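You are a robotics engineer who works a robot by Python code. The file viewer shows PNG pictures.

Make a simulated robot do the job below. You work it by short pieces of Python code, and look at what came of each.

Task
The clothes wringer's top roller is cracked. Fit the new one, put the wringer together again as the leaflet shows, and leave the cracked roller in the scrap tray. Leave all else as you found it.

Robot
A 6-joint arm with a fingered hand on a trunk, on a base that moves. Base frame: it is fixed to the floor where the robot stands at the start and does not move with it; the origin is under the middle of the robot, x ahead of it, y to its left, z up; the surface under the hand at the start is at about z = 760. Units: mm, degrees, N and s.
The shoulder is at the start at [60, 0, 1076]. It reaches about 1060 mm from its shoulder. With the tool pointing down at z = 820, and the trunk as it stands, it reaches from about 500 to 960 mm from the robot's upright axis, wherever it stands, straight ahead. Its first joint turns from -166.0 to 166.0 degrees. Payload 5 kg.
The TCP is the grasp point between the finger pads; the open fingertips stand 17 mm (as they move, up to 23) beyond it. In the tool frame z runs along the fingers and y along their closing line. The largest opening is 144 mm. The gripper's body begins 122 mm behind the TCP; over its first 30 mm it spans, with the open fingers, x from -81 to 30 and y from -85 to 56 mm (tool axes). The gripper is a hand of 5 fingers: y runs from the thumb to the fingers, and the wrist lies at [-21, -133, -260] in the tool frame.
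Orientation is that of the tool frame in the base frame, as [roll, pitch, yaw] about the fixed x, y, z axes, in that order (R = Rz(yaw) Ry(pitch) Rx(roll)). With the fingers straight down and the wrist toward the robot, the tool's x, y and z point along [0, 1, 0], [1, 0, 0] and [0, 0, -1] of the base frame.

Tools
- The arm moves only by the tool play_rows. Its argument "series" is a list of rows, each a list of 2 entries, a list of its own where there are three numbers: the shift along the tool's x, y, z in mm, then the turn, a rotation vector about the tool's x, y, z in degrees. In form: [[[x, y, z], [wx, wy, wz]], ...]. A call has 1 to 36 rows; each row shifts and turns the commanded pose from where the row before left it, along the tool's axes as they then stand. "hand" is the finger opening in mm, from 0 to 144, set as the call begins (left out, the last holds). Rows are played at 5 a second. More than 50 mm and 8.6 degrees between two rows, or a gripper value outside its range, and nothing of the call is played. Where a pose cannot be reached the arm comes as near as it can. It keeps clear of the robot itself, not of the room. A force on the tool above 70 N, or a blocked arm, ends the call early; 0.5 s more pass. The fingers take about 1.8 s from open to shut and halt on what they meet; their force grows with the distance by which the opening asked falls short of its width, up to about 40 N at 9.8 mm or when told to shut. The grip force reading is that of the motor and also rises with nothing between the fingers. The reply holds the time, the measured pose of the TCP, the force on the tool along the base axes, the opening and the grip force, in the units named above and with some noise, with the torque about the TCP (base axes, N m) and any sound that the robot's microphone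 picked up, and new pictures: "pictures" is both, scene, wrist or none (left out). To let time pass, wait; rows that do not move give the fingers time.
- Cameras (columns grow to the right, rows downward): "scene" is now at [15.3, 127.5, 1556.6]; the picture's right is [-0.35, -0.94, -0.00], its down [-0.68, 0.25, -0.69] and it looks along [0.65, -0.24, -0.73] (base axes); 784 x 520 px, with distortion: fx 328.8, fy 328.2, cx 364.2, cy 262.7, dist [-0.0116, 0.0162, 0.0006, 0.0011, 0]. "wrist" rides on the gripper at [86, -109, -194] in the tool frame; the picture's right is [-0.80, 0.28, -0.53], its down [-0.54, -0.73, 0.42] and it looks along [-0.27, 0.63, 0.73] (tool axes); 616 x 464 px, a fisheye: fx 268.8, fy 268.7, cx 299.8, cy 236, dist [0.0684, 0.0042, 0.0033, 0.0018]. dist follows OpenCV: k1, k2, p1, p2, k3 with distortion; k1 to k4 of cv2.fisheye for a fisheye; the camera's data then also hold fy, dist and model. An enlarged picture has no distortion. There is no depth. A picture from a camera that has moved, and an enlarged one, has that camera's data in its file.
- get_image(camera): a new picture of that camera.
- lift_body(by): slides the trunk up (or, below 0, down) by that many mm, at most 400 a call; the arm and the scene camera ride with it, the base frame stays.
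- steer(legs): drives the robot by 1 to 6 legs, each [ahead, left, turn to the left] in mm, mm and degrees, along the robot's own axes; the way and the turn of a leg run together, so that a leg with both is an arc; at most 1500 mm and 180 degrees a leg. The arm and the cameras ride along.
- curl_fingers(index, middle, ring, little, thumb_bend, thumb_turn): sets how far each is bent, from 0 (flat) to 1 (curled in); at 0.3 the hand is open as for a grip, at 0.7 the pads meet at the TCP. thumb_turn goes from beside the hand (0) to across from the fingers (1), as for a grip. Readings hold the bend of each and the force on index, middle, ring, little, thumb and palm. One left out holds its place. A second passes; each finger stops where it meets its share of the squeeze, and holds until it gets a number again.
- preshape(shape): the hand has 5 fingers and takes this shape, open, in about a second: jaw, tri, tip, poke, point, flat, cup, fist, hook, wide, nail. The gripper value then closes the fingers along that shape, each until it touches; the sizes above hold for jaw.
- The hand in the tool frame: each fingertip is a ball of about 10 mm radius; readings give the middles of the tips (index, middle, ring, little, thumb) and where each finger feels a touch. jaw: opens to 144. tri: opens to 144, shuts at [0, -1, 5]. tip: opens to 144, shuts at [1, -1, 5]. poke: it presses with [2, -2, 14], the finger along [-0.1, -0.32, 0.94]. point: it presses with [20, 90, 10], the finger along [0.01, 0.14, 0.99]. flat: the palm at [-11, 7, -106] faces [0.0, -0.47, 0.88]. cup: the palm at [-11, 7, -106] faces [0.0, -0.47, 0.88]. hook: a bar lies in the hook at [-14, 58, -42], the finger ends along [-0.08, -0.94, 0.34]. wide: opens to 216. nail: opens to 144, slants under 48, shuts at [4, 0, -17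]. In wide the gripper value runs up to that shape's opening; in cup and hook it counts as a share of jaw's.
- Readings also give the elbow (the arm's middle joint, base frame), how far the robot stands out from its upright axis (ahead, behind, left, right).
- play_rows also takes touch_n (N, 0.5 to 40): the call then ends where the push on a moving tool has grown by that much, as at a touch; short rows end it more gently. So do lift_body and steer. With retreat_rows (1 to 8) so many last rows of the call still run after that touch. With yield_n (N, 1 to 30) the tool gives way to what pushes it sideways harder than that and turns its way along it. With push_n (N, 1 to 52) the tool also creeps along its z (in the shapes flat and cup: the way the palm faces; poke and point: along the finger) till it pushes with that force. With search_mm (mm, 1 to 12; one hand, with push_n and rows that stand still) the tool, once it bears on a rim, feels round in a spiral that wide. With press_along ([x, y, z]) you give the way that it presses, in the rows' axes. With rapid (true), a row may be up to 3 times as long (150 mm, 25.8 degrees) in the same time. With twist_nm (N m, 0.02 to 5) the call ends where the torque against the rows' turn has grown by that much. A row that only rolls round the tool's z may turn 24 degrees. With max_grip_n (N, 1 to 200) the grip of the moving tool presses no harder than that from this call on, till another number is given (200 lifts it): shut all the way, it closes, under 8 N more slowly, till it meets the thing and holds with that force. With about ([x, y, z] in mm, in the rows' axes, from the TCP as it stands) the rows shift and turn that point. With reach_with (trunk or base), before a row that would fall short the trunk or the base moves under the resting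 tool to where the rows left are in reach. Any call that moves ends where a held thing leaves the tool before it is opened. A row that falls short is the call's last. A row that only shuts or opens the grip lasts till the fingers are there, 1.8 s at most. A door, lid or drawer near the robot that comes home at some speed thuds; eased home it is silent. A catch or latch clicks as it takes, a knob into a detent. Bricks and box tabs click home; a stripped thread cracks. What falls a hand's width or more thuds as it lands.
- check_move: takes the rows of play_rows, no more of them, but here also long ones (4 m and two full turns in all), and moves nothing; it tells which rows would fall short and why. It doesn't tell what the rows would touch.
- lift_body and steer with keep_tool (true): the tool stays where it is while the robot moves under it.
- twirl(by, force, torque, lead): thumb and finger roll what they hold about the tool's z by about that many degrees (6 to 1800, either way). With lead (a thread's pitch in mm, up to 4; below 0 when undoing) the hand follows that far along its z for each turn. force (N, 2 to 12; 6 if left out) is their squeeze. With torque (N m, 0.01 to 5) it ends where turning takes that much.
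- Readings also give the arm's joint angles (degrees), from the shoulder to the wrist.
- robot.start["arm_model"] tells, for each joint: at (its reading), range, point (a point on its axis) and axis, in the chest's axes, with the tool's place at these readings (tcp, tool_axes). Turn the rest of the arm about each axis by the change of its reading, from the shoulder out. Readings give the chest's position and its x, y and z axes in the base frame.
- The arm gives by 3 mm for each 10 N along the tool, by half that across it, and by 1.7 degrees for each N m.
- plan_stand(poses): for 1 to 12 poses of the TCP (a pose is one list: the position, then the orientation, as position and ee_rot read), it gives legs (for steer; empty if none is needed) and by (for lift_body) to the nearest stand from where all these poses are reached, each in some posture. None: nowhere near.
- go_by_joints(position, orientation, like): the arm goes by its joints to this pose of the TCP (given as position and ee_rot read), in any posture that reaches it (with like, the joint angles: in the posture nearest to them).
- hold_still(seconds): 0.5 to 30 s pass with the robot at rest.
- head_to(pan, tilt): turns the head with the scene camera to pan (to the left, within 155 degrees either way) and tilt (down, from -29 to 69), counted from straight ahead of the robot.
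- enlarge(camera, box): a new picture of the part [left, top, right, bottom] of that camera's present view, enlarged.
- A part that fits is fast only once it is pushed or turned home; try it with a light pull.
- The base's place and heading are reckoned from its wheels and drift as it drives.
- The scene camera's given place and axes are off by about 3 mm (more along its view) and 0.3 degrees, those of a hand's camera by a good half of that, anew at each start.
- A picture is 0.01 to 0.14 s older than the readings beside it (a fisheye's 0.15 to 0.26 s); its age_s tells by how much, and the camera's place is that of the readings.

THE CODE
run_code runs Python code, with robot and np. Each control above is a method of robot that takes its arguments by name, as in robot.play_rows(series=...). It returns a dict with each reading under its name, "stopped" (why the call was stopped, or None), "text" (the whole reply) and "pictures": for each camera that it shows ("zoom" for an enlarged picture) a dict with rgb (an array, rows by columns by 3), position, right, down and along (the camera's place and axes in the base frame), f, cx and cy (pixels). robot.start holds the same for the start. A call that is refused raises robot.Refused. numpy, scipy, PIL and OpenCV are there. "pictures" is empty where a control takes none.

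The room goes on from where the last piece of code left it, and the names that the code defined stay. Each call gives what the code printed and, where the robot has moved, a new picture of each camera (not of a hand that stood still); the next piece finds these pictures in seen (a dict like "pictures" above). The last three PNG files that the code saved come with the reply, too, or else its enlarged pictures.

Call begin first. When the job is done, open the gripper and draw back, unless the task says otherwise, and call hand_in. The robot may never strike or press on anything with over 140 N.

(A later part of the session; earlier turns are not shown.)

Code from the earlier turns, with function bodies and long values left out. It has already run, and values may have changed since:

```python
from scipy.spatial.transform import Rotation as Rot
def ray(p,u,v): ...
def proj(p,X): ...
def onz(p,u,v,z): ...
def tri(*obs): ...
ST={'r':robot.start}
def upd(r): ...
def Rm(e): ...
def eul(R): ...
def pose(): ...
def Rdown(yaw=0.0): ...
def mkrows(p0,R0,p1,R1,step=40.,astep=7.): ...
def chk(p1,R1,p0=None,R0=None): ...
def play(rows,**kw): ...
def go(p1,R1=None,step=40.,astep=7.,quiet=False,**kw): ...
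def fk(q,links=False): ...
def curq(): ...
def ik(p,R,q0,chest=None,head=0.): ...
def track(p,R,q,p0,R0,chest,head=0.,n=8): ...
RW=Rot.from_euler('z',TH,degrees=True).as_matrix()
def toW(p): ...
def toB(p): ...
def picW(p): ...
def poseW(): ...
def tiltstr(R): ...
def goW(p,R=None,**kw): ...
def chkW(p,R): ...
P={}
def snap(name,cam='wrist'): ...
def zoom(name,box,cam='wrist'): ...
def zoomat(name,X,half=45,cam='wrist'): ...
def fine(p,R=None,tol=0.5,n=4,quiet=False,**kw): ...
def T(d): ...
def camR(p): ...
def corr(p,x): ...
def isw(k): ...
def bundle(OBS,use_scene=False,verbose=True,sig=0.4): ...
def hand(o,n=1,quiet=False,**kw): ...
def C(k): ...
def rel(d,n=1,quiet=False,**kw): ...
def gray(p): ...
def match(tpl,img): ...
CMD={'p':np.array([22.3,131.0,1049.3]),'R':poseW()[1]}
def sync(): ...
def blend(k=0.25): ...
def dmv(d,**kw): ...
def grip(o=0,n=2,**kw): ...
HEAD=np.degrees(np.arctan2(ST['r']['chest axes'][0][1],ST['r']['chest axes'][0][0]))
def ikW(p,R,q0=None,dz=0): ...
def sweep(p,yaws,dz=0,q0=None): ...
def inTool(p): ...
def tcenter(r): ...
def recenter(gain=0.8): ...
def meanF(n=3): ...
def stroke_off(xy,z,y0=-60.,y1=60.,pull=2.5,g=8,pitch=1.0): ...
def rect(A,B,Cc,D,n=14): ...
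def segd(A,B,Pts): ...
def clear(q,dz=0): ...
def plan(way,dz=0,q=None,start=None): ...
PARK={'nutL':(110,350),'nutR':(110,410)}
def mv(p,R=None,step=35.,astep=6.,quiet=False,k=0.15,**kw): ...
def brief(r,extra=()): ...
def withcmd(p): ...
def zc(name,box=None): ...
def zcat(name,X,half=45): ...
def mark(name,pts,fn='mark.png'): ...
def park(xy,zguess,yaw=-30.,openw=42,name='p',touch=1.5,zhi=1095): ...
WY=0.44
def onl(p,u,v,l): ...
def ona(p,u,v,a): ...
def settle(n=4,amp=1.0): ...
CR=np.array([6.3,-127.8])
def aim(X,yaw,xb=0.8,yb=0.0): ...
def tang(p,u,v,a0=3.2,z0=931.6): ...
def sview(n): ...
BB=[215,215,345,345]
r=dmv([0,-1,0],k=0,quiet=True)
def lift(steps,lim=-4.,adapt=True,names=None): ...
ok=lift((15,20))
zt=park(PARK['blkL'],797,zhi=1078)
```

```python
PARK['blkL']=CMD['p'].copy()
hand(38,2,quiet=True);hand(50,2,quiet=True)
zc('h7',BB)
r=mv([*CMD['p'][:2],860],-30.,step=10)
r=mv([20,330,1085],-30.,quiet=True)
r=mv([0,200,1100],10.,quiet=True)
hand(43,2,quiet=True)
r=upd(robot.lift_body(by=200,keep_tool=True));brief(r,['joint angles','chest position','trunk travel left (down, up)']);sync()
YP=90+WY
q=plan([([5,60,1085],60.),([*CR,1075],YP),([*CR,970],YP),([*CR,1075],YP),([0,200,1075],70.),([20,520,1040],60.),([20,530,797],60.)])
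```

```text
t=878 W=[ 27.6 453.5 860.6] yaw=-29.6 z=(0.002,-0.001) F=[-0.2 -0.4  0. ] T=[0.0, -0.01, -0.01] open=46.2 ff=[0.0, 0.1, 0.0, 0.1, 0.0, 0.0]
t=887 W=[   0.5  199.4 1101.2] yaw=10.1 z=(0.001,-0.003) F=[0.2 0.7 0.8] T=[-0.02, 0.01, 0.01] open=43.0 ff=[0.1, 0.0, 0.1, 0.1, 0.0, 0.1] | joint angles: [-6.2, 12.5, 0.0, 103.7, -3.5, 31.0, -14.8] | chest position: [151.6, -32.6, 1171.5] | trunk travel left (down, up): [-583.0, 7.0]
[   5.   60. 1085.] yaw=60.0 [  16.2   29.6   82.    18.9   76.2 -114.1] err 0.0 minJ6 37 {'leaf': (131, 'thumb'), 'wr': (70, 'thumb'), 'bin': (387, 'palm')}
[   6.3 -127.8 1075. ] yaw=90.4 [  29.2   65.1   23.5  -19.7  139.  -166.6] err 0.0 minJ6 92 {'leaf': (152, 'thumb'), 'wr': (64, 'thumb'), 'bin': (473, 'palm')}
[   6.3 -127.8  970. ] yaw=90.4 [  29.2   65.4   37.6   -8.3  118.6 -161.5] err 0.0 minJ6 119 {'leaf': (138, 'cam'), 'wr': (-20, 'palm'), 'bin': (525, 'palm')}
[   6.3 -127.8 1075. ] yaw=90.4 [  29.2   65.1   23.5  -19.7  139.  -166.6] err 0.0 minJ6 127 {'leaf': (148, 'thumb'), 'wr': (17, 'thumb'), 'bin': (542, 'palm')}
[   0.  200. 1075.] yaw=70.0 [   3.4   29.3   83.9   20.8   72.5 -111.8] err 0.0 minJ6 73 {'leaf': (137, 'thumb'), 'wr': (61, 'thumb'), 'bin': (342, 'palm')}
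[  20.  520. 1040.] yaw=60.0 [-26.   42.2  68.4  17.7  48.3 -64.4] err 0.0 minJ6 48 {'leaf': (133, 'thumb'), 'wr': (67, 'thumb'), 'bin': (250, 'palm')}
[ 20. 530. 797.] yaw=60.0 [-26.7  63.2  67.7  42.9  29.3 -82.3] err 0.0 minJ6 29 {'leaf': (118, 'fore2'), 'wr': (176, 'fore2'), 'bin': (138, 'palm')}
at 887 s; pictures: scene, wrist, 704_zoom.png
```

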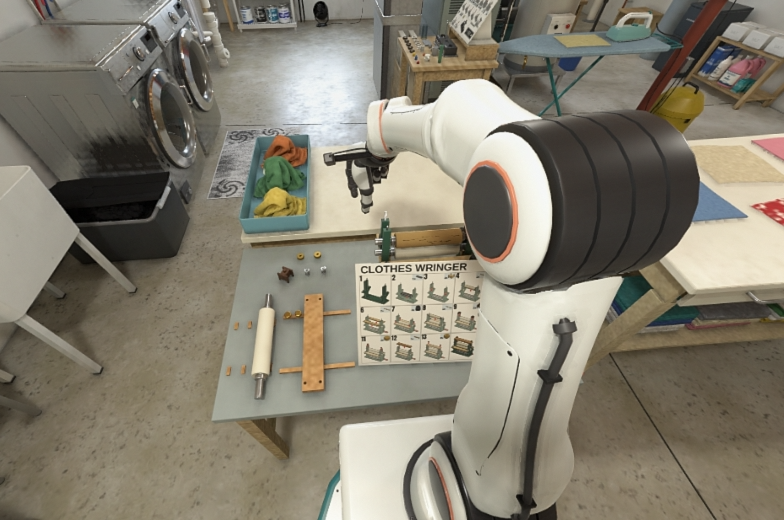

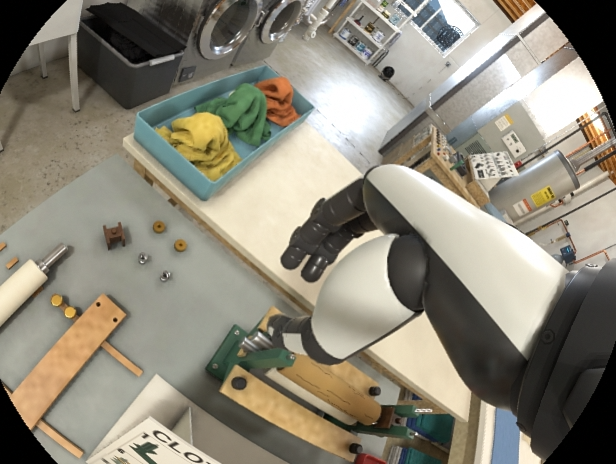

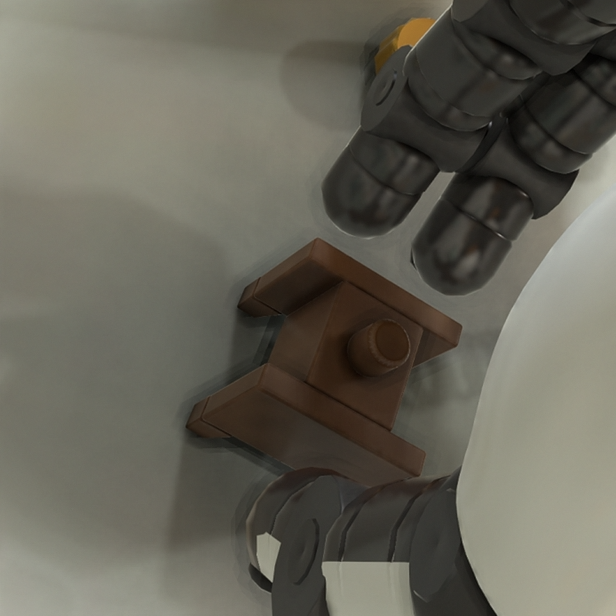

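```python
r=mv([5,60,1085],60.,quiet=True);r=mv([*CR,1072],YP);r=mv([*CR,1050],YP,quiet=True);settle()
r=mv([CR[0]+1.5,CR[1],1005],YP,step=6,touch_n=2.5,k=0)
z=zc('i1');print(proj(z,[*CR,976]),proj(z,[*(CR-[20,0]),1013]),ST['r']['joint angles'])
```

```text
t=892 W=[   5.1 -127.3 1069.6] yaw=90.5 z=(0.002,0.005) F=[-0.7  0.  -0.5] T=[-0.01, -0.01, -0.01] open=42.9 ff=[0.1, 0.0, 0.1, 0.1, 0.1, 0.1]
  settle [-0.7  0.2  1.3] [0.3, 0.05, -0.06]
t=897 W=[   7.2 -126.9 1004.6] yaw=90.5 z=(-0.002,0.005) F=[-0.3  0.8 -0.2] T=[0.0, 0.04, 0.01] open=42.9 ff=[0.0, 0.1, 0.0, 0.0, 0.0, 0.0]
[172.  354.6] [180.4 220.8] [29.0, 64.6, 0.0, 34.4, -10.8, 124.0, -162.3]
at 897 s; pictures: scene, wrist, 720_zoom.png
```

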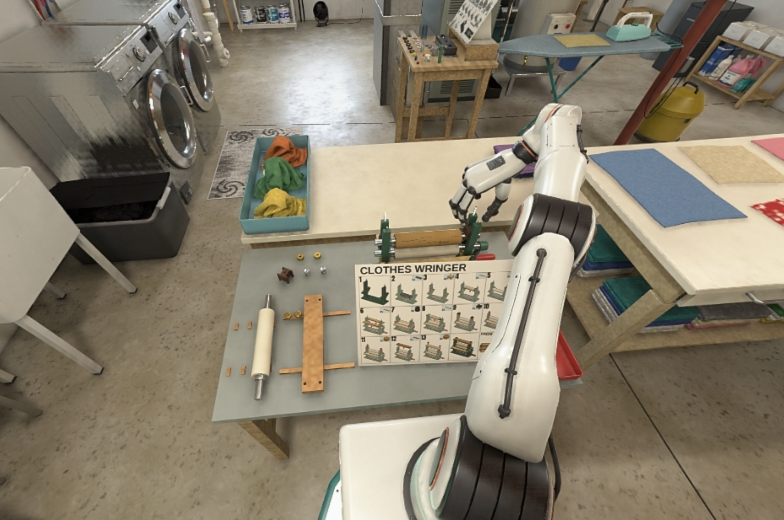

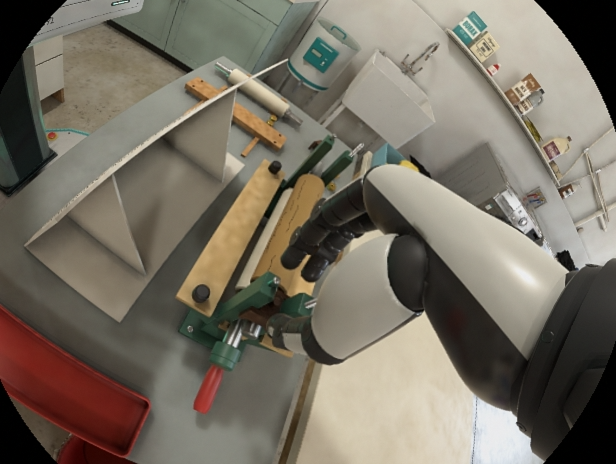

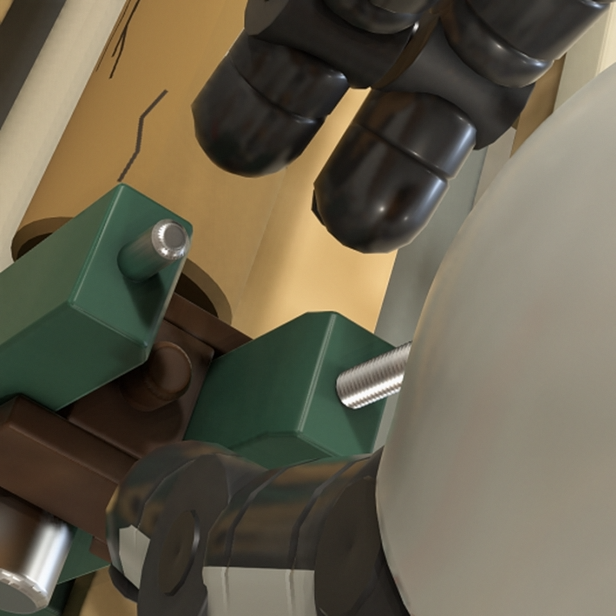

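```python
X=onz(P['i1'],167,370,976);X2=onz(P['i1'],173,237,1013);print(X,X2)
CRp=(X[:2]+X2[:2]+[20,0])/2;print(CRp)
r=mv([CRp[0]+1.2,CRp[1]-0.8,985],YP,step=4,touch_n=2.5,k=0)
if not r['stopped']: r=mv([CRp[0]+1.2,CRp[1]-0.8,964],YP,step=0.8,touch_n=2,k=0)
print(CMD['p'])
zc('i2',BB);zoomat('si2',[*CR,1000],22,'scene')
```

```text
[   6.4 -130.5  976. ] [ -13.8 -130.6 1013. ]
[   6.3 -130.6]
t=899 W=[   6.5 -131.2  983.7] yaw=90.5 z=(-0.002,0.007) F=[ 0.7 -0.4 -0.1] T=[0.04, -0.03, 0.01] open=42.9 ff=[0.0, 0.1, 0.0, 0.1, 0.0, 0.1]
t=903 W=[   8.4 -130.5  969.9] yaw=90.5 z=(-0.002,0.007) F=[ 0.4 -0.2 -0.3] T=[0.04, 0.02, 0.0] open=43.0 ff=[0.0, 0.0, 0.0, 0.0, 0.1, 0.0] STOP:stopped in row 20: the force on the tool changed by as much as was asked; the commanded pose now lies on the r
[   7.5 -131.4  969.9]
at 903 s; pictures: scene, wrist, 724_zoom.png, 726_zoom.png
```

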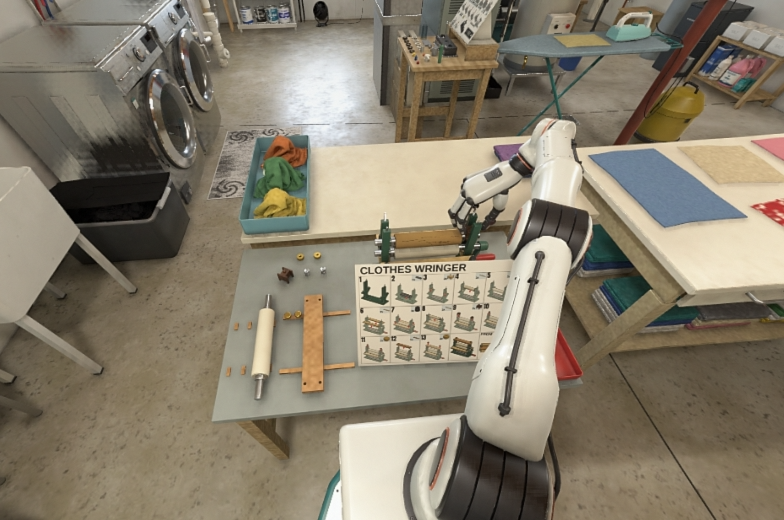

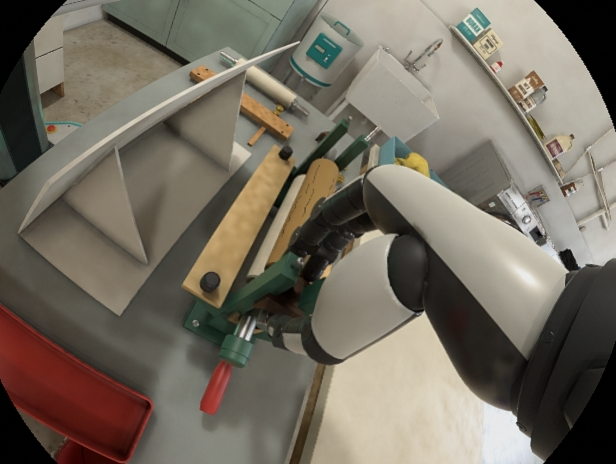

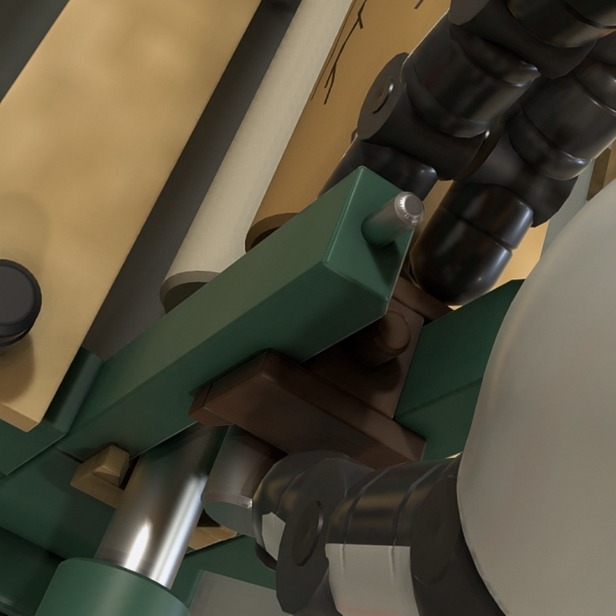

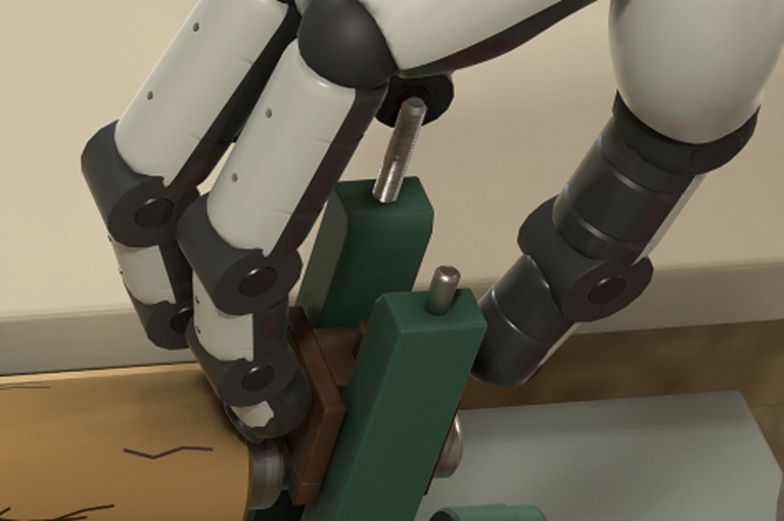

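```python
r=dmv([0,0.6,-0.5],k=0,quiet=True)
r=grip(0,3,max_grip_n=8);assert tcenter(r) is not None
zc('i3',BB)
ok=lift((3,5,8,12,14,14));assert ok
zc('i4',BB)
ok=lift((8,7));zc('i5',BB)
```

```text
t=905 W=[   6.4 -131.1  968.8] yaw=90.5 z=(-0.002,0.007) F=[ 0.2  0.1 -0.5] T=[0.02, 0.03, -0.02] open=32.5 ff=[2.8, 3.7, 0.1, 0.1, 6.2, 0.0] | mean force: [0.15, 0.18, 0.06] | touch: [[11.9, 18.5, 5.1], [-11.7, 18.7, 6.5], None, None, [0.1, -15.5, 4.2]]
   tips [12.4, 27.0, 5.3] [0.4, -25.2, 4.2]
[   7.5 -130.8  972.4] [   7.6 -131.   971.6] [-2.7  0.3 -0.8] 32.2 [2.4, 3.9, 0.0, 0.0, 6.4, 0.0] [[12.4, 19.0, 4.7], [-12.3, 18.8, 5.9], None, None, [0.4, -16.0, 3.5]]
[   6.8 -130.7  977.4] [   5.6 -129.9  977.4] [0.4 0.2 0. ] 32.6 [2.5, 4.2, 0.0, 0.1, 6.6, 0.0] [[12.7, 19.0, 5.4], [-11.5, 18.2, 5.1], None, None, [0.0, -15.5, 3.6]]
[   6.8 -130.7  985.4] [   6.4 -130.1  984.4] [ 0.1  0.1 -0.1] 32.6 [2.5, 4.1, 0.0, 0.0, 6.5, 0.1] [[13.0, 18.6, 4.2], [-11.5, 18.8, 6.6], None, None, [0.0, -15.8, 3.6]]
[   6.8 -130.7  997.4] [   5.7 -128.9  996.9] [ 0.1 -0.3 -0. ] 32.6 [2.4, 4.1, 0.0, 0.0, 6.6, 0.1] [[13.0, 18.9, 4.4], [-12.1, 19.2, 5.0], None, None, [0.0, -15.5, 4.4]]
[   6.8 -130.7 1011.4] [   6.4 -130.2 1011.4] [ 0.1  1.1 -0.5] 34.4 [2.5, 4.6, 0.0, 0.0, 5.6, 0.1] [[11.3, 19.4, 4.8], [-13.4, 17.4, 4.8], None, None, [-0.2, -16.5, 3.6]]
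[   6.8 -130.7 1025.4] [   5.  -131.6 1026.6] [-0.3  2.   0.1] 33.9 [2.5, 4.7, 0.0, 0.0, 5.5, 0.0] [[11.8, 19.0, 4.6], [-13.0, 18.6, 5.2], None, None, [-0.3, -15.8, 4.4]]
[   6.7 -130.2 1033.4] [   5.8 -131.  1035.1] [ 0.1  1.  -0.3] 33.6 [2.4, 4.1, 0.0, 0.0, 5.7, 0.1] [[11.6, 19.5, 5.0], [-13.1, 18.1, 4.9], None, None, [-0.1, -16.0, 3.5]]
[   6.7 -130.2 1040.4] [   5.2 -130.3 1040.2] [-0.   0.1 -0.2] 33.6 [2.3, 3.6, 0.0, 0.0, 6.0, 0.0] [[11.6, 18.2, 5.3], [-13.3, 18.1, 5.2], None, None, [0.7, -17.3, 3.5]]
at 919 s; pictures: scene, wrist, 730_zoom.png, 745_zoom.png, 750_zoom.png
```

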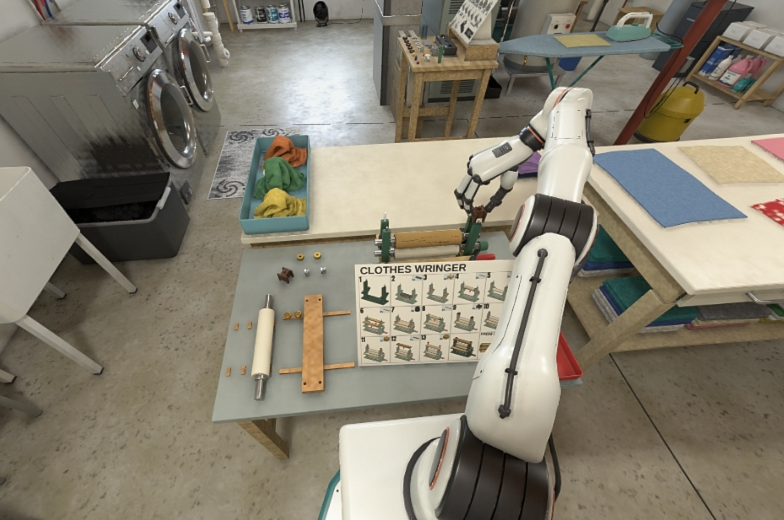

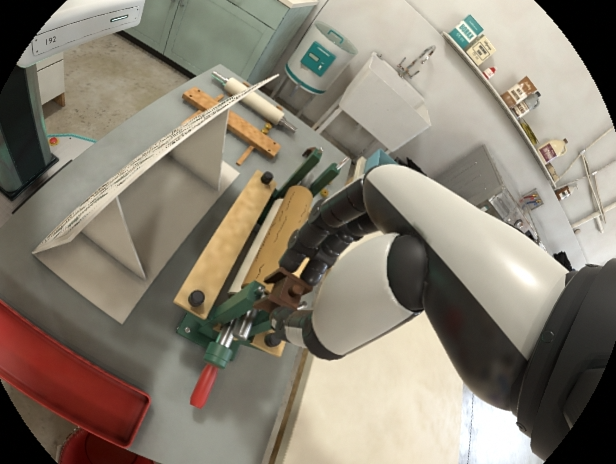

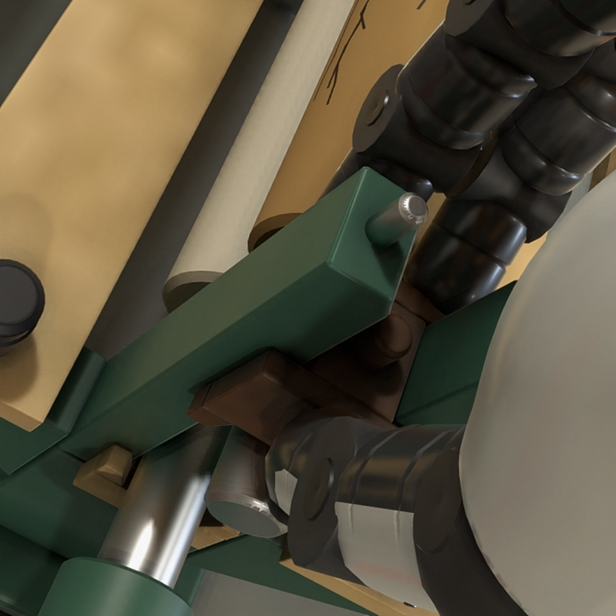

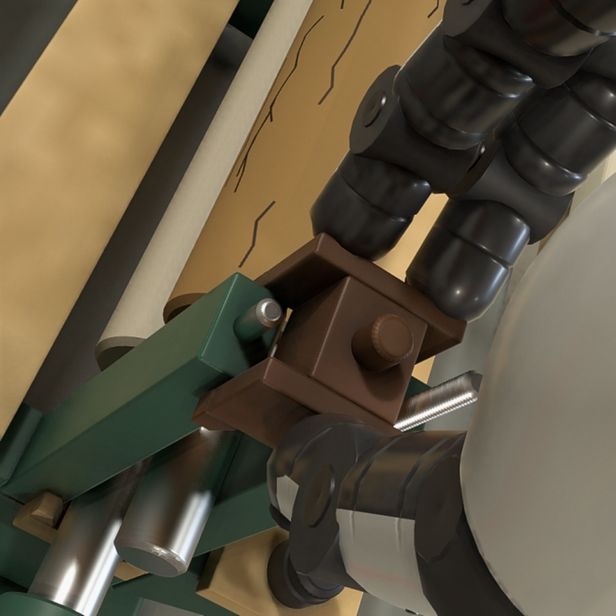

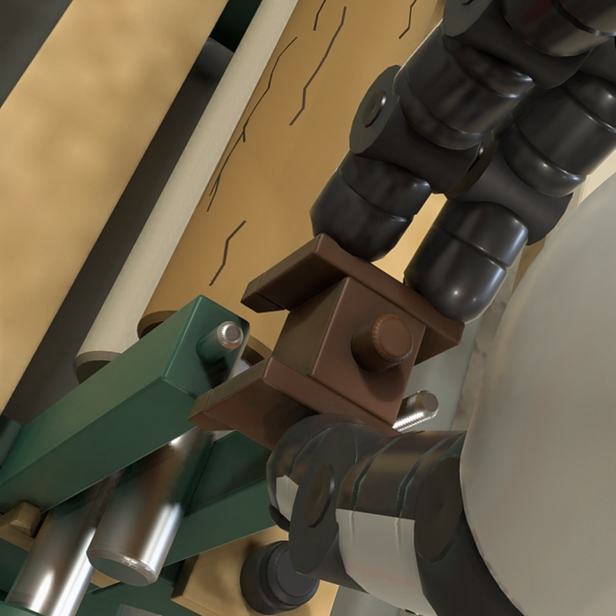

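```python
ok=lift((15,20));assert ok
for p,y in [([0,200,1078],70.),([15,530,1040],60.),([15,540,850],60.),([15,540,806],60.)]: r=mv(p,y,quiet=True)
r=mv([15,540,788],60.,step=1.2,touch_n=1.5)
zc('i6',BB)
```

```text
[   6.7 -130.2 1055.4] [   7.  -130.7 1054.1] [ 0.1  0.1 -0.1] 33.6 [2.2, 3.7, 0.1, 0.1, 6.0, 0.0] [[12.3, 18.9, 4.4], [-13.1, 18.4, 5.3], None, None, [-0.3, -17.3, 3.9]]
[   6.7 -130.2 1075.4] [   6.3 -130.  1074.1] [-0.3  0.3 -0.5] 33.6 [2.3, 3.8, 0.0, 0.0, 6.0, 0.1] [[12.1, 18.8, 5.5], [-13.9, 18.0, 5.0], None, None, [0.2, -16.6, 4.8]]
t=934 W=[ 15.1 539.5 797. ] yaw=60.0 z=(0.001,0.005) F=[0.1 0.2 1.4] T=[0.01, -0.03, -0.01] open=33.8 ff=[2.3, 4.0, 0.0, 0.0, 6.2, 0.0] STOP:stopped in row 13: the force on the tool changed by as much as was asked; the commanded pose now lies on the r | touch: [[11.9, 18.9, 5.6], [-13.6, 17.8, 5.5], None, None, [0.3, -17.0, 4.3]]
at 934 s; pictures: scene, wrist, 761_zoom.png
```

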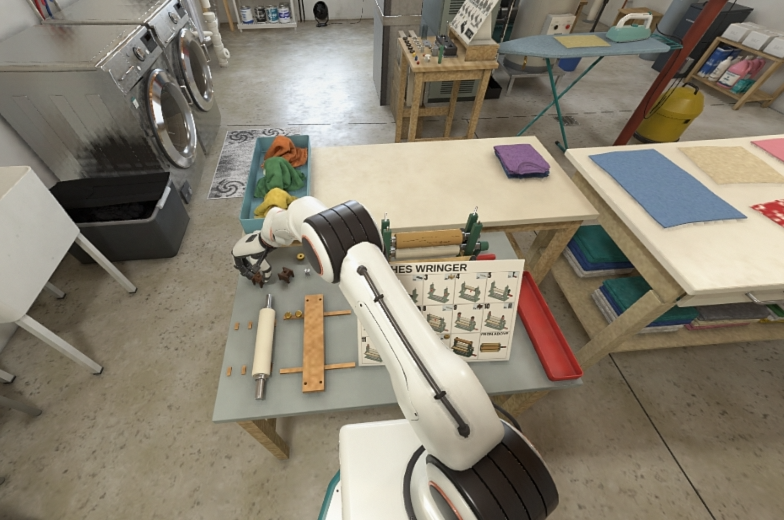

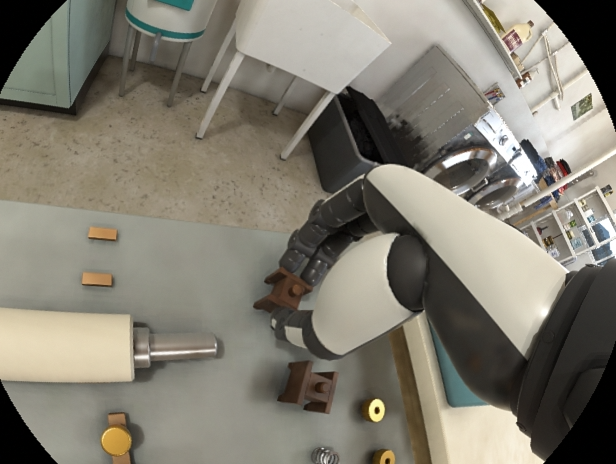

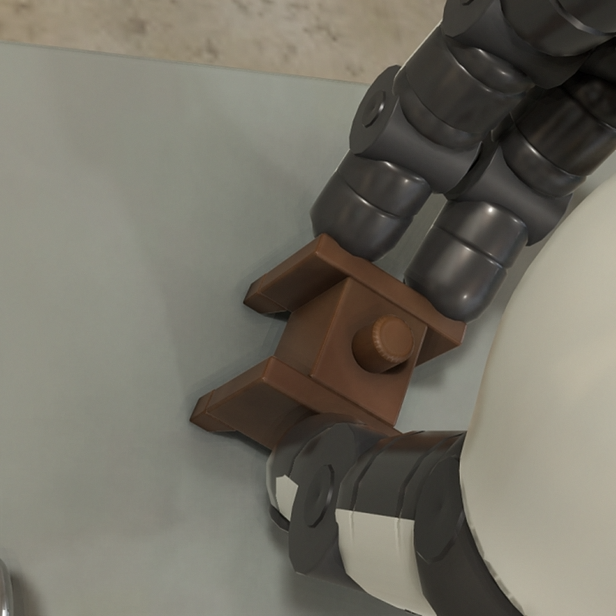

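```python
PARK['blkR']=CMD['p'].copy()
hand(38,2,quiet=True);hand(50,2,quiet=True)
zc('i7',BB)
r=mv([*CMD['p'][:2],870],60.,step=10)
for p,y in [([15,500,1060],60.),([0,200,1100],50.),([-60,-200,1100],30.),([-150,-330,1100],30.)]: r=mv(p,y,quiet=True)
settle()
P['t1']=withcmd(snap('t1'))
zcat('t2',[-208,-314,780],110)
q0=curq()
def ikS(p,R,q,shift):
    ch=np.array(ST['r']['chest position'])+RW@np.array(shift,float)
    return ik(toB(p),RW@R,q,ch,HEAD)
for sh in ([0,0,0],[0,-100,0],[0,-150,0],[0,-200,0],[-50,-150,0]):
  for tilt in (0,10,-10):
    out=[]
    for z in (1080,790):
        R=Rdown(90)@Rot.from_euler('x',tilt,degrees=True).as_matrix()
        q,e=ikS([-208,-314,z],R,np.array([40,50,60,-10,100,-165.]),sh);out.append((q,round(e,1)))
    print(sh,tilt,out)
```

```text
t=938 W=[ 17.2 540.2 868.4] yaw=60.0 z=(-0.001,0.005) F=[-0.1 -0.  -0.3] T=[-0.02, 0.02, -0.01] open=52.1 ff=[0.0, 0.0, 0.0, 0.0, 0.0, 0.0]
  (resync, off by [-1.9 -2.  -5.6] )
  settle [2.2 0.9 3.3] [0.28, -0.0, -0.0]
[0, 0, 0] 0 [(array([  48.7,   40.4,   65.6,  -17.4,  117.3, -172. ]), np.float64(57.9)), (array([  49.3,   66.8,   61.2,   -7.4,   94.5, -172. ]), np.float64(33.9))]
[0, 0, 0] 10 [(array([  47.3,   37. ,   69. ,  -19.5,  111.3, -172. ]), np.float64(26.3)), (array([  48.7,   61.5,   69.5,   -5.7,   83.9, -172. ]), np.float64(1.2))]
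[0, 0, 0] -10 [(array([  50.4,   44. ,   62.2,  -14.9,  123.4, -172. ]), np.float64(87.7)), (array([  50.3,   71.7,   54.1,   -7.7,  103.8, -172. ]), np.float64(66.6))]
[0, -100, 0] 0 [(array([  44.1,   31.6,   79.8,  -12.9,  113.8, -172. ]), np.float64(24.3)), (array([  44.6,   57.9,   79.8,    1.3,   84.5, -172. ]), np.float64(12.2))]
[0, -100, 0] 10 [(array([  42.4,   27.3,   83.9,  -14.1,  106.4, -170. ]), np.float64(0.0)), (array([  42.4,   52.1,   88.5,    3.2,   70.9, -166.8]), np.float64(0.0))]
[0, -100, 0] -10 [(array([  45.5,   35.3,   76.8,  -10.7,  119.5, -172. ]), np.float64(54.4)), (array([  45.5,   63.3,   72.1,   -0.4,   94.9, -172. ]), np.float64(43.1))]
[0, -150, 0] 0 [(array([  41.6,   27.4,   86.4,  -10. ,  111.8, -172. ]), np.float64(8.0)), (array([  41.8,   54.1,   88.1,    6.2,   79.3, -172. ]), np.float64(3.9))]
[0, -150, 0] 10 [(array([  38.6,   22.2,   91.4,  -10.6,  101.6, -165.3]), np.float64(0.0)), (array([  38.6,   48.5,   95.9,    7.6,   65.5, -164.4]), np.float64(0.0))]
[0, -150, 0] -10 [(array([  42.9,   31.2,   83.5,   -8. ,  117.3, -172. ]), np.float64(38.3)), (array([  42.7,   59.5,   80.2,    4. ,   90.2, -172. ]), np.float64(34.0))]
[0, -200, 0] 0 [(array([  38.4,   23. ,   93.1,   -6.3,  108.1, -169.6]), np.float64(0.0)), (array([  38.3,   50.7,   95.4,   11.5,   74.1, -171.2]), np.float64(0.0))]
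[0, -200, 0] 10 [(array([  34.4,   17.7,   97.8,   -7.3,   97.5, -160.5]), np.float64(0.0)), (array([  34.3,   45.5,  102.2,   12.2,   60.7, -162.1]), np.float64(0.0))]
[0, -200, 0] -10 [(array([  40.2,   27.3,   89.9,   -4.9,  115. , -172. ]), np.float64(22.3)), (array([  39.6,   56.2,   87.7,    8.7,   85.5, -172. ]), np.float64(26.4))]
[-50, -150, 0] 0 [(array([  39.1,   34.3,   76. ,  -10.6,  116. , -171.6]), np.float64(0.0)), (array([  39.1,   58.8,   78.5,    5.6,   83.9, -170.2]), np.float64(0.0))]
[-50, -150, 0] 10 [(array([  35.6,   28.6,   82. ,  -10.9,  104.1, -162.8]), np.float64(0.0)), (array([  35.6,   53. ,   86.7,    6.2,   69.8, -161.4]), np.float64(0.0))]
[-50, -150, 0] -10 [(array([  40.7,   37.8,   73.3,   -8.2,  121.5, -172. ]), np.float64(28.0)), (array([  40.6,   64.8,   69.9,    3.7,   95.7, -172. ]), np.float64(23.4))]
at 950 s; pictures: scene, wrist, 765_zoom.png, 778_zoom.png
```

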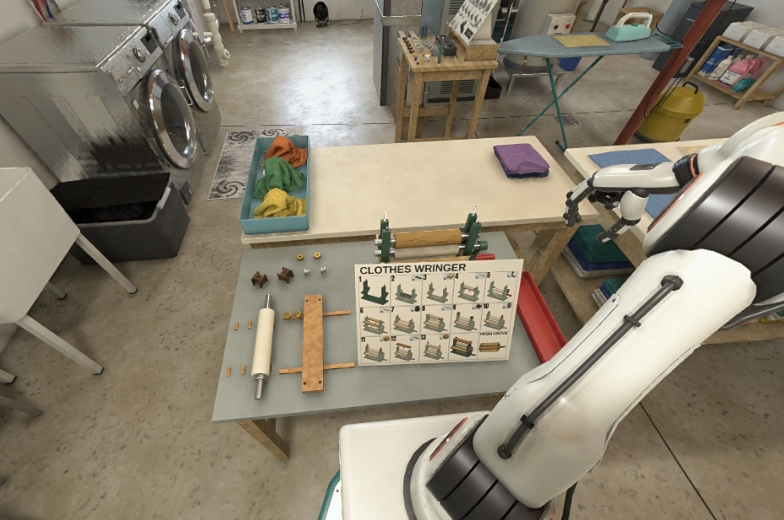

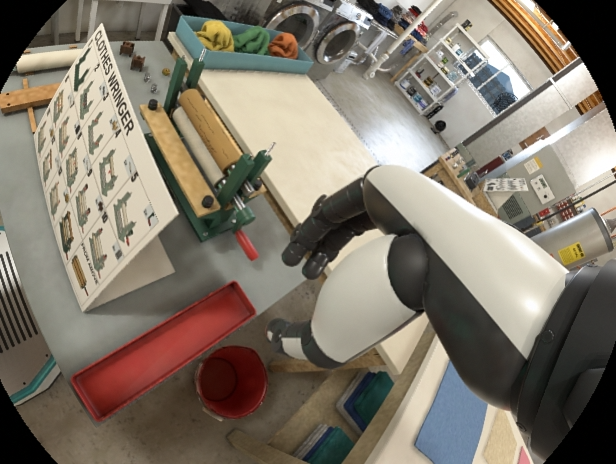

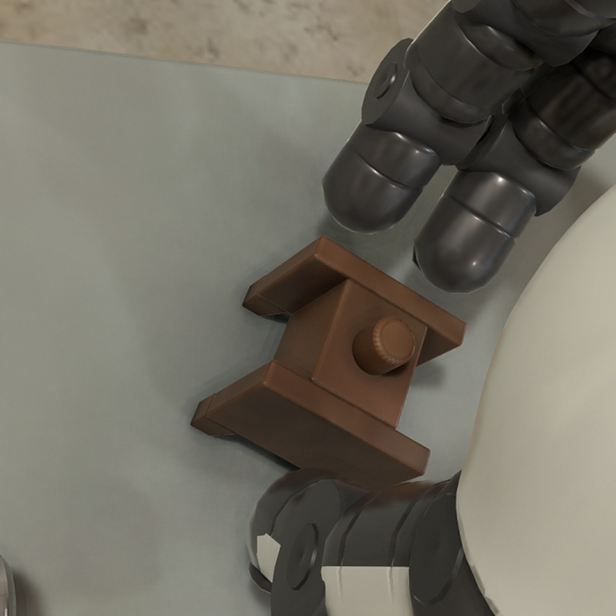

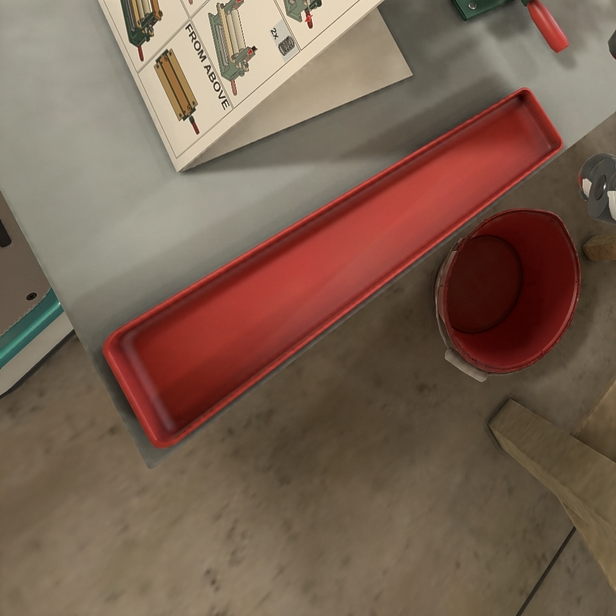

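```python
S=C('s4z');p=P['t2']
for n,a,b in (('NL',(100,343),(394,463)),('NR',(161,453),(519,447)),('FR',(567,147),(314,56))): print(n,*tri((p,*a),(S,*b)))
for zz in (782,790):
    print(zz,[onz(p,*a,zz) for a in ((100,343),(161,453),(527,84),(567,147))])
print('inner rim',[onz(p,*a,785) for a in ((118,338),(166,440),(320,222),(350,305))])
print('leaf BR',onz(p,179,171,760),onz(p,412,75,760),'tbl corner',onz(p,149,468,760))
def Rt(yaw,tilt=0,pitch=0): return Rdown(yaw)@Rot.from_euler('xy',[tilt,pitch],degrees=True).as_matrix()
for tilt,pitch in ((10,0),(12,0),(15,0),(20,0),(25,0)):
    out=[]
    for z in (1000,900,830,790):
        q,e=ikS([-208,-314,z],Rt(89.5,tilt,pitch),np.array([40,50,60,-10,100,-165.]),[0,0,0]);out.append((round(q[5]),round(e,1),clear(q)['leaf']))
    print(tilt,Rt(90,tilt)[:,2].round(2).tolist(),out)
for tilt in (0,15,20,25,30):
    out=[]
    for z in (1000,900,830,790):
        q,e=ikS([-208,-314,z],Rt(-90.5,tilt),np.array([20,40,110,-90,40,90.]),[0,0,0]);out.append((q.round().tolist(),round(e,1),clear(q)['leaf']))
    print('-90',tilt,Rt(-90,tilt)[:,2].round(2).tolist(),out)
```

```text
NL [-389.  -271.6  776. ] [2.2 2.2]
NR [-387.1 -356.   788.4] [0.7 0.7]
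FR [ -32.7 -353.4  788.8] [1.7 1.7]
782 [array([-389.6, -273.3,  782. ]), array([-387.8, -356.1,  782. ]), array([ -31.8, -266. ,  782. ]), array([ -31.1, -354.5,  782. ])]
790 [array([-388. , -273.9,  790. ]), array([-386.2, -355.4,  790. ]), array([ -35.8, -266.6,  790. ]), array([ -35.1, -353.8,  790. ])]
inner rim [array([-381.6, -276.8,  785. ]), array([-383.1, -351. ,  785. ]), array([-260.6, -280. ,  785. ]), array([-269.9, -351.6,  785. ])]
leaf BR [-321.1 -182.9  760. ] [-130.3 -192.   760. ] tbl corner [-399.2 -361.3  760. ]
10 [-0.0, -0.17, -0.98] [(-172, np.float64(13.3), (54, 'palm')), (-172, np.float64(4.5), (35, 'palm')), (-172, np.float64(1.0), (42, 'palm')), (-172, np.float64(0.0), (51, 'palm'))]
12 [-0.0, -0.21, -0.98] [(-172, np.float64(6.7), (54, 'palm')), (-171, np.float64(0.0), (34, 'palm')), (-170, np.float64(0.0), (40, 'palm')), (-170, np.float64(0.0), (49, 'palm'))]
15 [-0.0, -0.26, -0.97] [(-171, np.float64(0.0), (53, 'palm')), (-169, np.float64(0.0), (29, 'palm')), (-168, np.float64(0.0), (35, 'palm')), (-167, np.float64(0.0), (45, 'palm'))]
20 [-0.0, -0.34, -0.94] [(-166, np.float64(0.0), (44, 'palm')), (-164, np.float64(0.0), (21, 'palm')), (-163, np.float64(0.0), (29, 'palm')), (-163, np.float64(0.0), (39, 'palm'))]
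25 [-0.0, -0.42, -0.91] [(-161, np.float64(0.0), (36, 'palm')), (-159, np.float64(0.0), (13, 'palm')), (-158, np.float64(0.0), (23, 'palm')), (-157, np.float64(0.0), (34, 'palm'))]
-90 0 [0.0, 0.0, -1.0] [([35.0, 19.0, 112.0, -64.0, 45.0, 83.0], np.float64(0.0), (51, 'thumb')), ([35.0, 29.0, 113.0, -77.0, 38.0, 103.0], np.float64(0.0), (33, 'palm')), ([35.0, 38.0, 112.0, -88.0, 35.0, 118.0], np.float64(0.0), (-15, 'cam')), ([35.0, 44.0, 110.0, -94.0, 35.0, 125.0], np.float64(0.0), (-20, 'cam'))]
-90 15 [-0.0, 0.26, -0.97] [([42.0, 22.0, 102.0, -38.0, 50.0, 52.0], np.float64(0.0), (67, 'thumb')), ([42.0, 32.0, 105.0, -41.0, 38.0, 64.0], np.float64(0.0), (54, 'thumb')), ([42.0, 40.0, 104.0, -47.0, 31.0, 75.0], np.float64(0.0), (44, 'cam')), ([42.0, 45.0, 103.0, -51.0, 28.0, 81.0], np.float64(0.0), (38, 'cam'))]
-90 20 [-0.0, 0.34, -0.94] [([44.0, 24.0, 99.0, -32.0, 54.0, 44.0], np.float64(0.0), (73, 'thumb')), ([44.0, 33.0, 101.0, -32.0, 42.0, 53.0], np.float64(0.0), (59, 'thumb')), ([44.0, 41.0, 101.0, -35.0, 34.0, 60.0], np.float64(0.0), (64, 'cam')), ([44.0, 46.0, 99.0, -37.0, 30.0, 65.0], np.float64(0.0), (57, 'palm'))]
-90 25 [-0.0, 0.42, -0.91] [([45.0, 27.0, 95.0, -27.0, 59.0, 36.0], np.float64(0.0), (79, 'thumb')), ([45.0, 35.0, 97.0, -25.0, 46.0, 43.0], np.float64(0.0), (65, 'thumb')), ([45.0, 43.0, 97.0, -26.0, 38.0, 48.0], np.float64(0.0), (70, 'thumb')), ([45.0, 47.0, 96.0, -26.0, 34.0, 51.0], np.float64(0.0), (74, 'palm'))]
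-90 30 [-0.0, 0.5, -0.87] [([47.0, 30.0, 91.0, -23.0, 64.0, 29.0], np.float64(0.0), (85, 'thumb')), ([47.0, 38.0, 93.0, -20.0, 52.0, 35.0], np.float64(0.0), (71, 'thumb')), ([47.0, 45.0, 93.0, -19.0, 44.0, 38.0], np.float64(0.0), (75, 'thumb')), ([47.0, 49.0, 92.0, -19.0, 40.0, 40.0], np.float64(0.0), (81, 'thumb'))]
at 950 s; pictures: none, as the robot has not moved
```

```python
r=mv([-20,-100,1100],0.,quiet=True)
r=upd(robot.lift_body(by=-150,keep_tool=True));brief(r,['joint angles','chest position']);sync()
hand(72,3,quiet=True)
RC=np.array([4.7,1.6])
r=mv([*RC,1060],WY,quiet=True);settle()
TY=-90+0.7
plan([([*RC,934],WY),([*RC,1080],WY),([-120,-280,1080],-60.),([-210,-305,1080],Rt(TY,20)),([-210,-305,795],Rt(TY,20))])
r=mv([*RC,985],WY,step=15,k=0)
P['j0']=withcmd(snap('j0'));zc('j1',[110,190,330,390])
```

```text
t=956 W=[ -24.9  -96.8 1099.5] yaw=0.3 z=(0.003,0.005) F=[0.5 0.3 1.1] T=[0.03, 0.01, 0.01] open=52.0 ff=[0.0, 0.0, 0.0, 0.0, 0.0, 0.1] | joint angles: [25.4, 10.7, 0.0, 85.7, 3.9, 59.6, -49.4] | chest position: [148.8, -33.1, 1025.5]
  settle [ 1.  -0.9 -1.2] [0.1, -0.1, 0.14]
[  4.7   1.6 934. ] yaw=0.4 [ 13.8  15.7 102.8  11.2  30.8 -36.3] err 0.0 minJ6 31 {'leaf': (69, 'palm'), 'wr': (-44, 'palm'), 'bin': (434, 'palm')}
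[   4.7    1.6 1080. ] yaw=0.4 [ 13.8  10.3  88.9  -2.1  52.8 -33.6] err 0.0 minJ6 41 {'leaf': (87, 'thumb'), 'wr': (-3, 'thumb'), 'bin': (459, 'palm')}
[-120. -280. 1080.] yaw=-60.0 [ 33.3   8.7  90.8 -36.4  56.7  21.4] err 0.0 minJ6 50 {'leaf': (76, 'thumb'), 'wr': (72, 'thumb'), 'bin': (540, 'palm')}
[-210. -305. 1080.] yaw=-89.3 [ 43.2  14.9  78.9 -38.8  89.   22.3] err 0.0 minJ6 68 {'leaf': (89, 'thumb'), 'wr': (160, 'thumb'), 'bin': (742, 'cam')}
[-210. -305.  795.] yaw=-89.3 [ 43.2  28.1 102.  -31.4  46.1  48.2] err 0.0 minJ6 46 {'leaf': (48, 'cam'), 'wr': (111, 'cam'), 'bin': (734, 'cam')}
t=962 W=[  5.6   3.1 982.5] yaw=0.3 z=(-0.002,-0.002) F=[ 0.6 -0.2 -0.9] T=[-0.03, -0.05, -0.02] open=70.7 ff=[0.0, 0.0, 0.0, 0.0, 0.0, 0.0]
at 962 s; pictures: scene, wrist, 791_zoom.png
```

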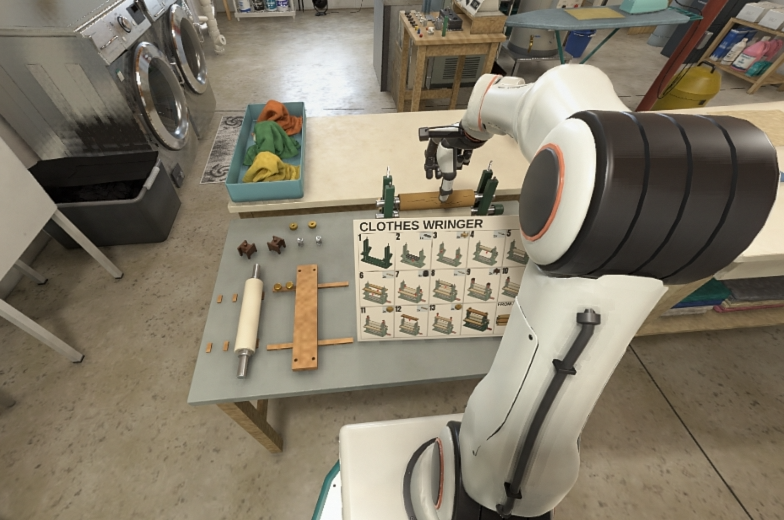

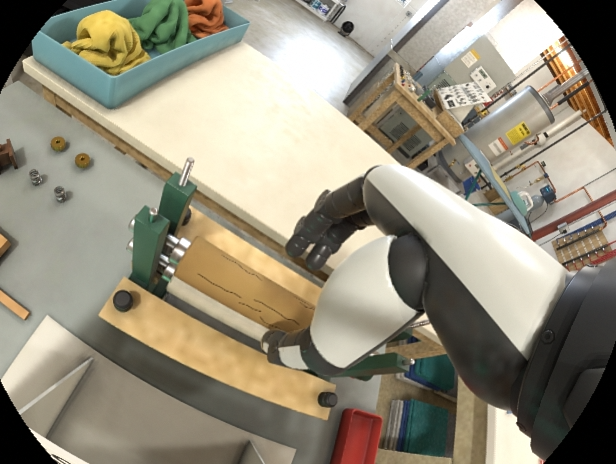

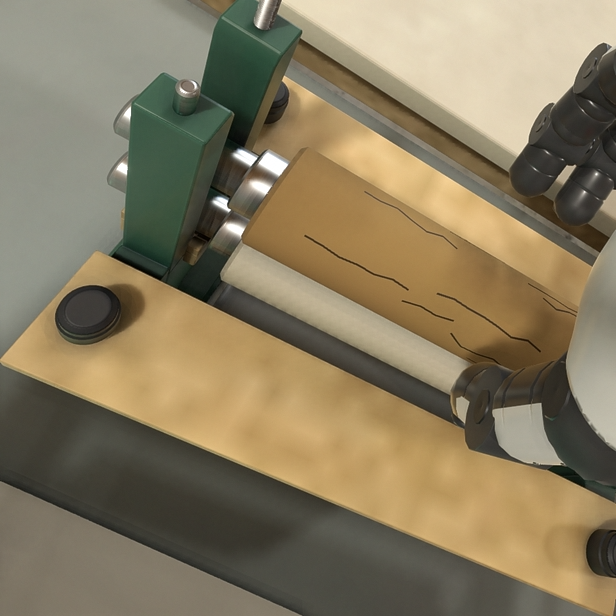

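```python
r=mv([*RC,935.5],WY,step=5,touch_n=3,k=0)
r=grip(0,3,max_grip_n=30)
RL=[110,140,250,280];RR=[370,330,470,430]
P['j2']=withcmd(snap('j2'));zc('j2L',RL);zc('j2R',RR);zoom('sj2',[370,155,510,225],'scene')
```

```text
t=964 W=[  3.6   3.6 935.7] yaw=0.3 z=(-0.002,-0.002) F=[-0.1 -0.8  0.8] T=[0.02, 0.03, -0.02] open=70.7 ff=[0.1, 0.0, 0.1, 0.0, 0.0, 0.0]
t=967 W=[  3.7   3.5 935.7] yaw=0.3 z=(-0.002,-0.002) F=[ 0.3 -0.5  0.2] T=[-0.03, 0.0, 0.0] open=40.1 ff=[12.8, 14.0, 0.1, 0.0, 26.4, 0.1] | mean force: [0.07, 0.09, 0.05] | touch: [[12.2, 24.0, 4.7], [-11.4, 24.7, 5.5], None, None, [-0.5, -22.1, 3.5]]
   tips [12.0, 31.4, 4.9] [-0.4, -29.4, 4.6]
at 967 s; pictures: scene, wrist, 796_zoom.png, 797_zoom.png, 798_zoom.png
```

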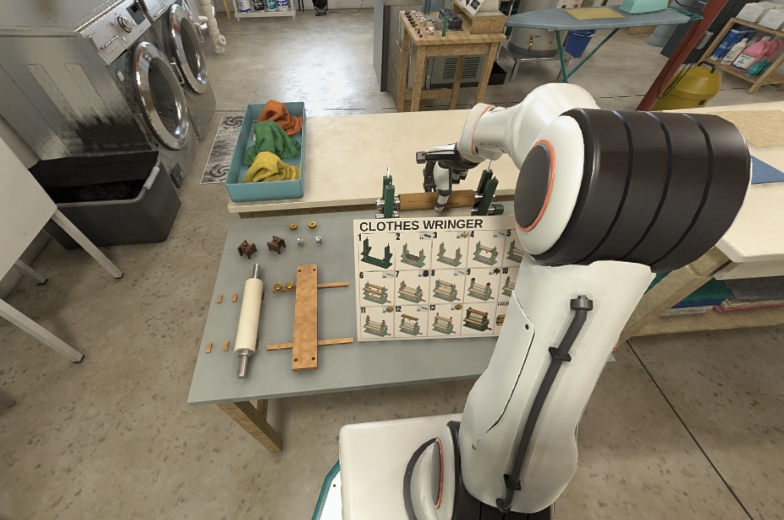

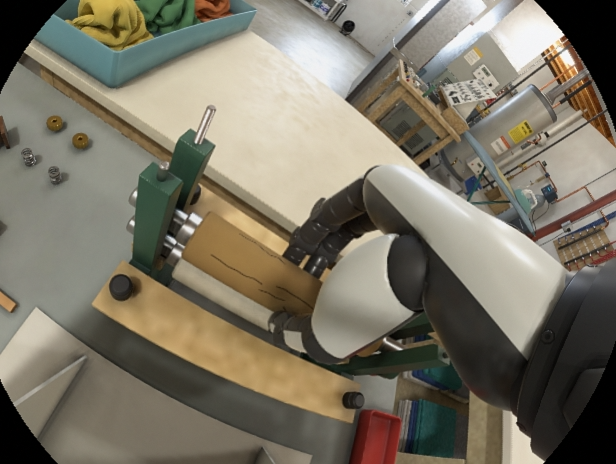

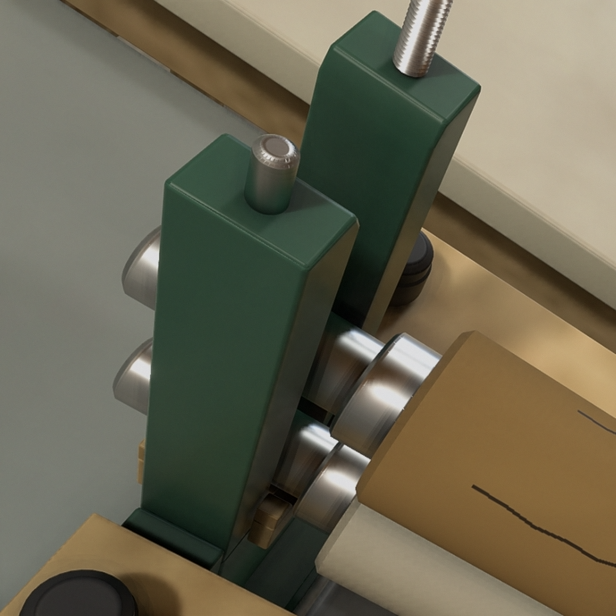

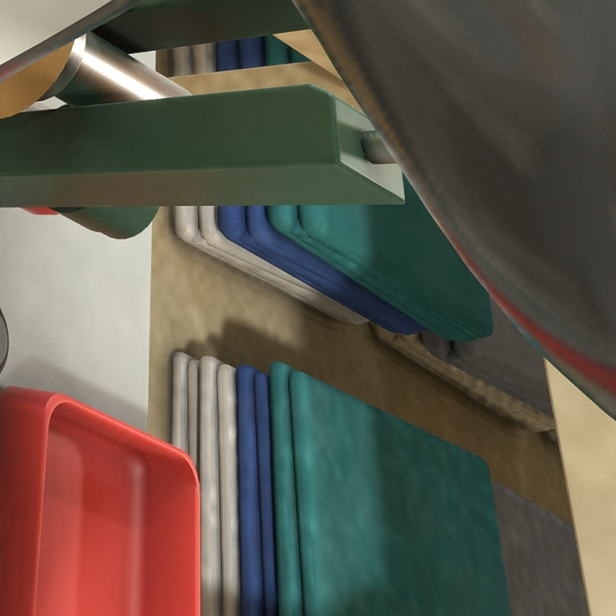

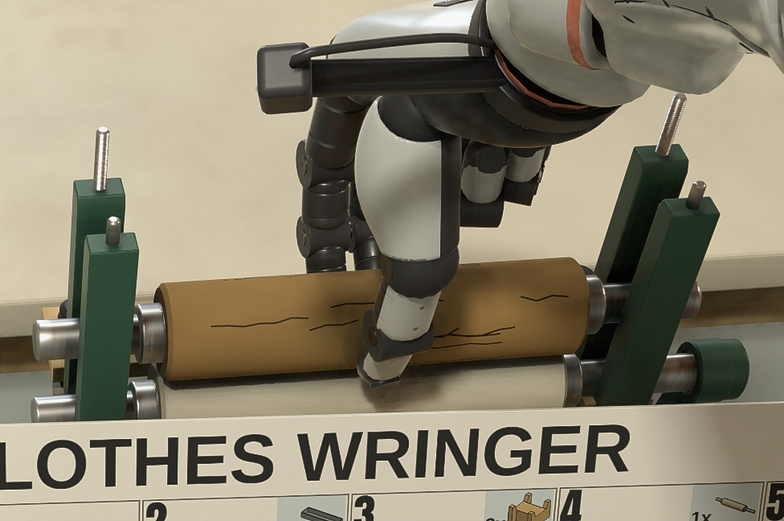

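```python
def lift(steps,lim=-4.,adapt=True,names=None):
    for i,dz in enumerate(steps):
        r=dmv([0,0,dz],step=4,quiet=True,k=0);F,r=meanF(3)
        print(CMD['p'],poseW()[0],F,r['wrist_torque'],r['opening'],r['finger forces'],r.get('touch'))
        if F[2]<lim: print('too much force');return False
        if adapt and np.linalg.norm(F[:2])>1.5: dmv([*np.clip(F[:2]*0.25,-0.8,0.8),0],k=0,quiet=True)
    return True
ok=lift((4,5,10),lim=-16)
zc('j3L',RL);zoom('sj3',[370,155,510,225],'scene')
```

```text
[  4.7   1.6 939.5] [  4.9   2.4 936. ] [-0.1  0.3 -8.3] [0.01, 0.03, 0.02] 39.7 [12.3, 13.3, 0.1, 0.0, 25.2, 0.0] [[12.5, 23.7, 5.4], [-11.7, 24.1, 5.1], None, None, [-0.8, -21.9, 3.7]]
[  4.7   1.6 944.5] [  6.3   1.9 944. ] [ 0.  -0.  -8.7] [0.02, -0.02, 0.0] 39.7 [12.5, 13.1, 0.1, 0.1, 25.1, 0.0] [[12.1, 23.7, 5.0], [-12.9, 23.7, 4.6], None, None, [-0.2, -21.8, 3.6]]
[  4.7   1.6 954.5] [  5.    3.7 954.4] [ 0.4 -0.2 -8.8] [0.03, -0.01, -0.01] 39.7 [12.4, 12.9, 0.0, 0.0, 25.0, 0.0] [[12.1, 23.8, 5.3], [-11.6, 23.8, 5.1], None, None, [0.6, -21.8, 4.2]]
at 971 s; pictures: scene, wrist, 806_zoom.png, 807_zoom.png
```

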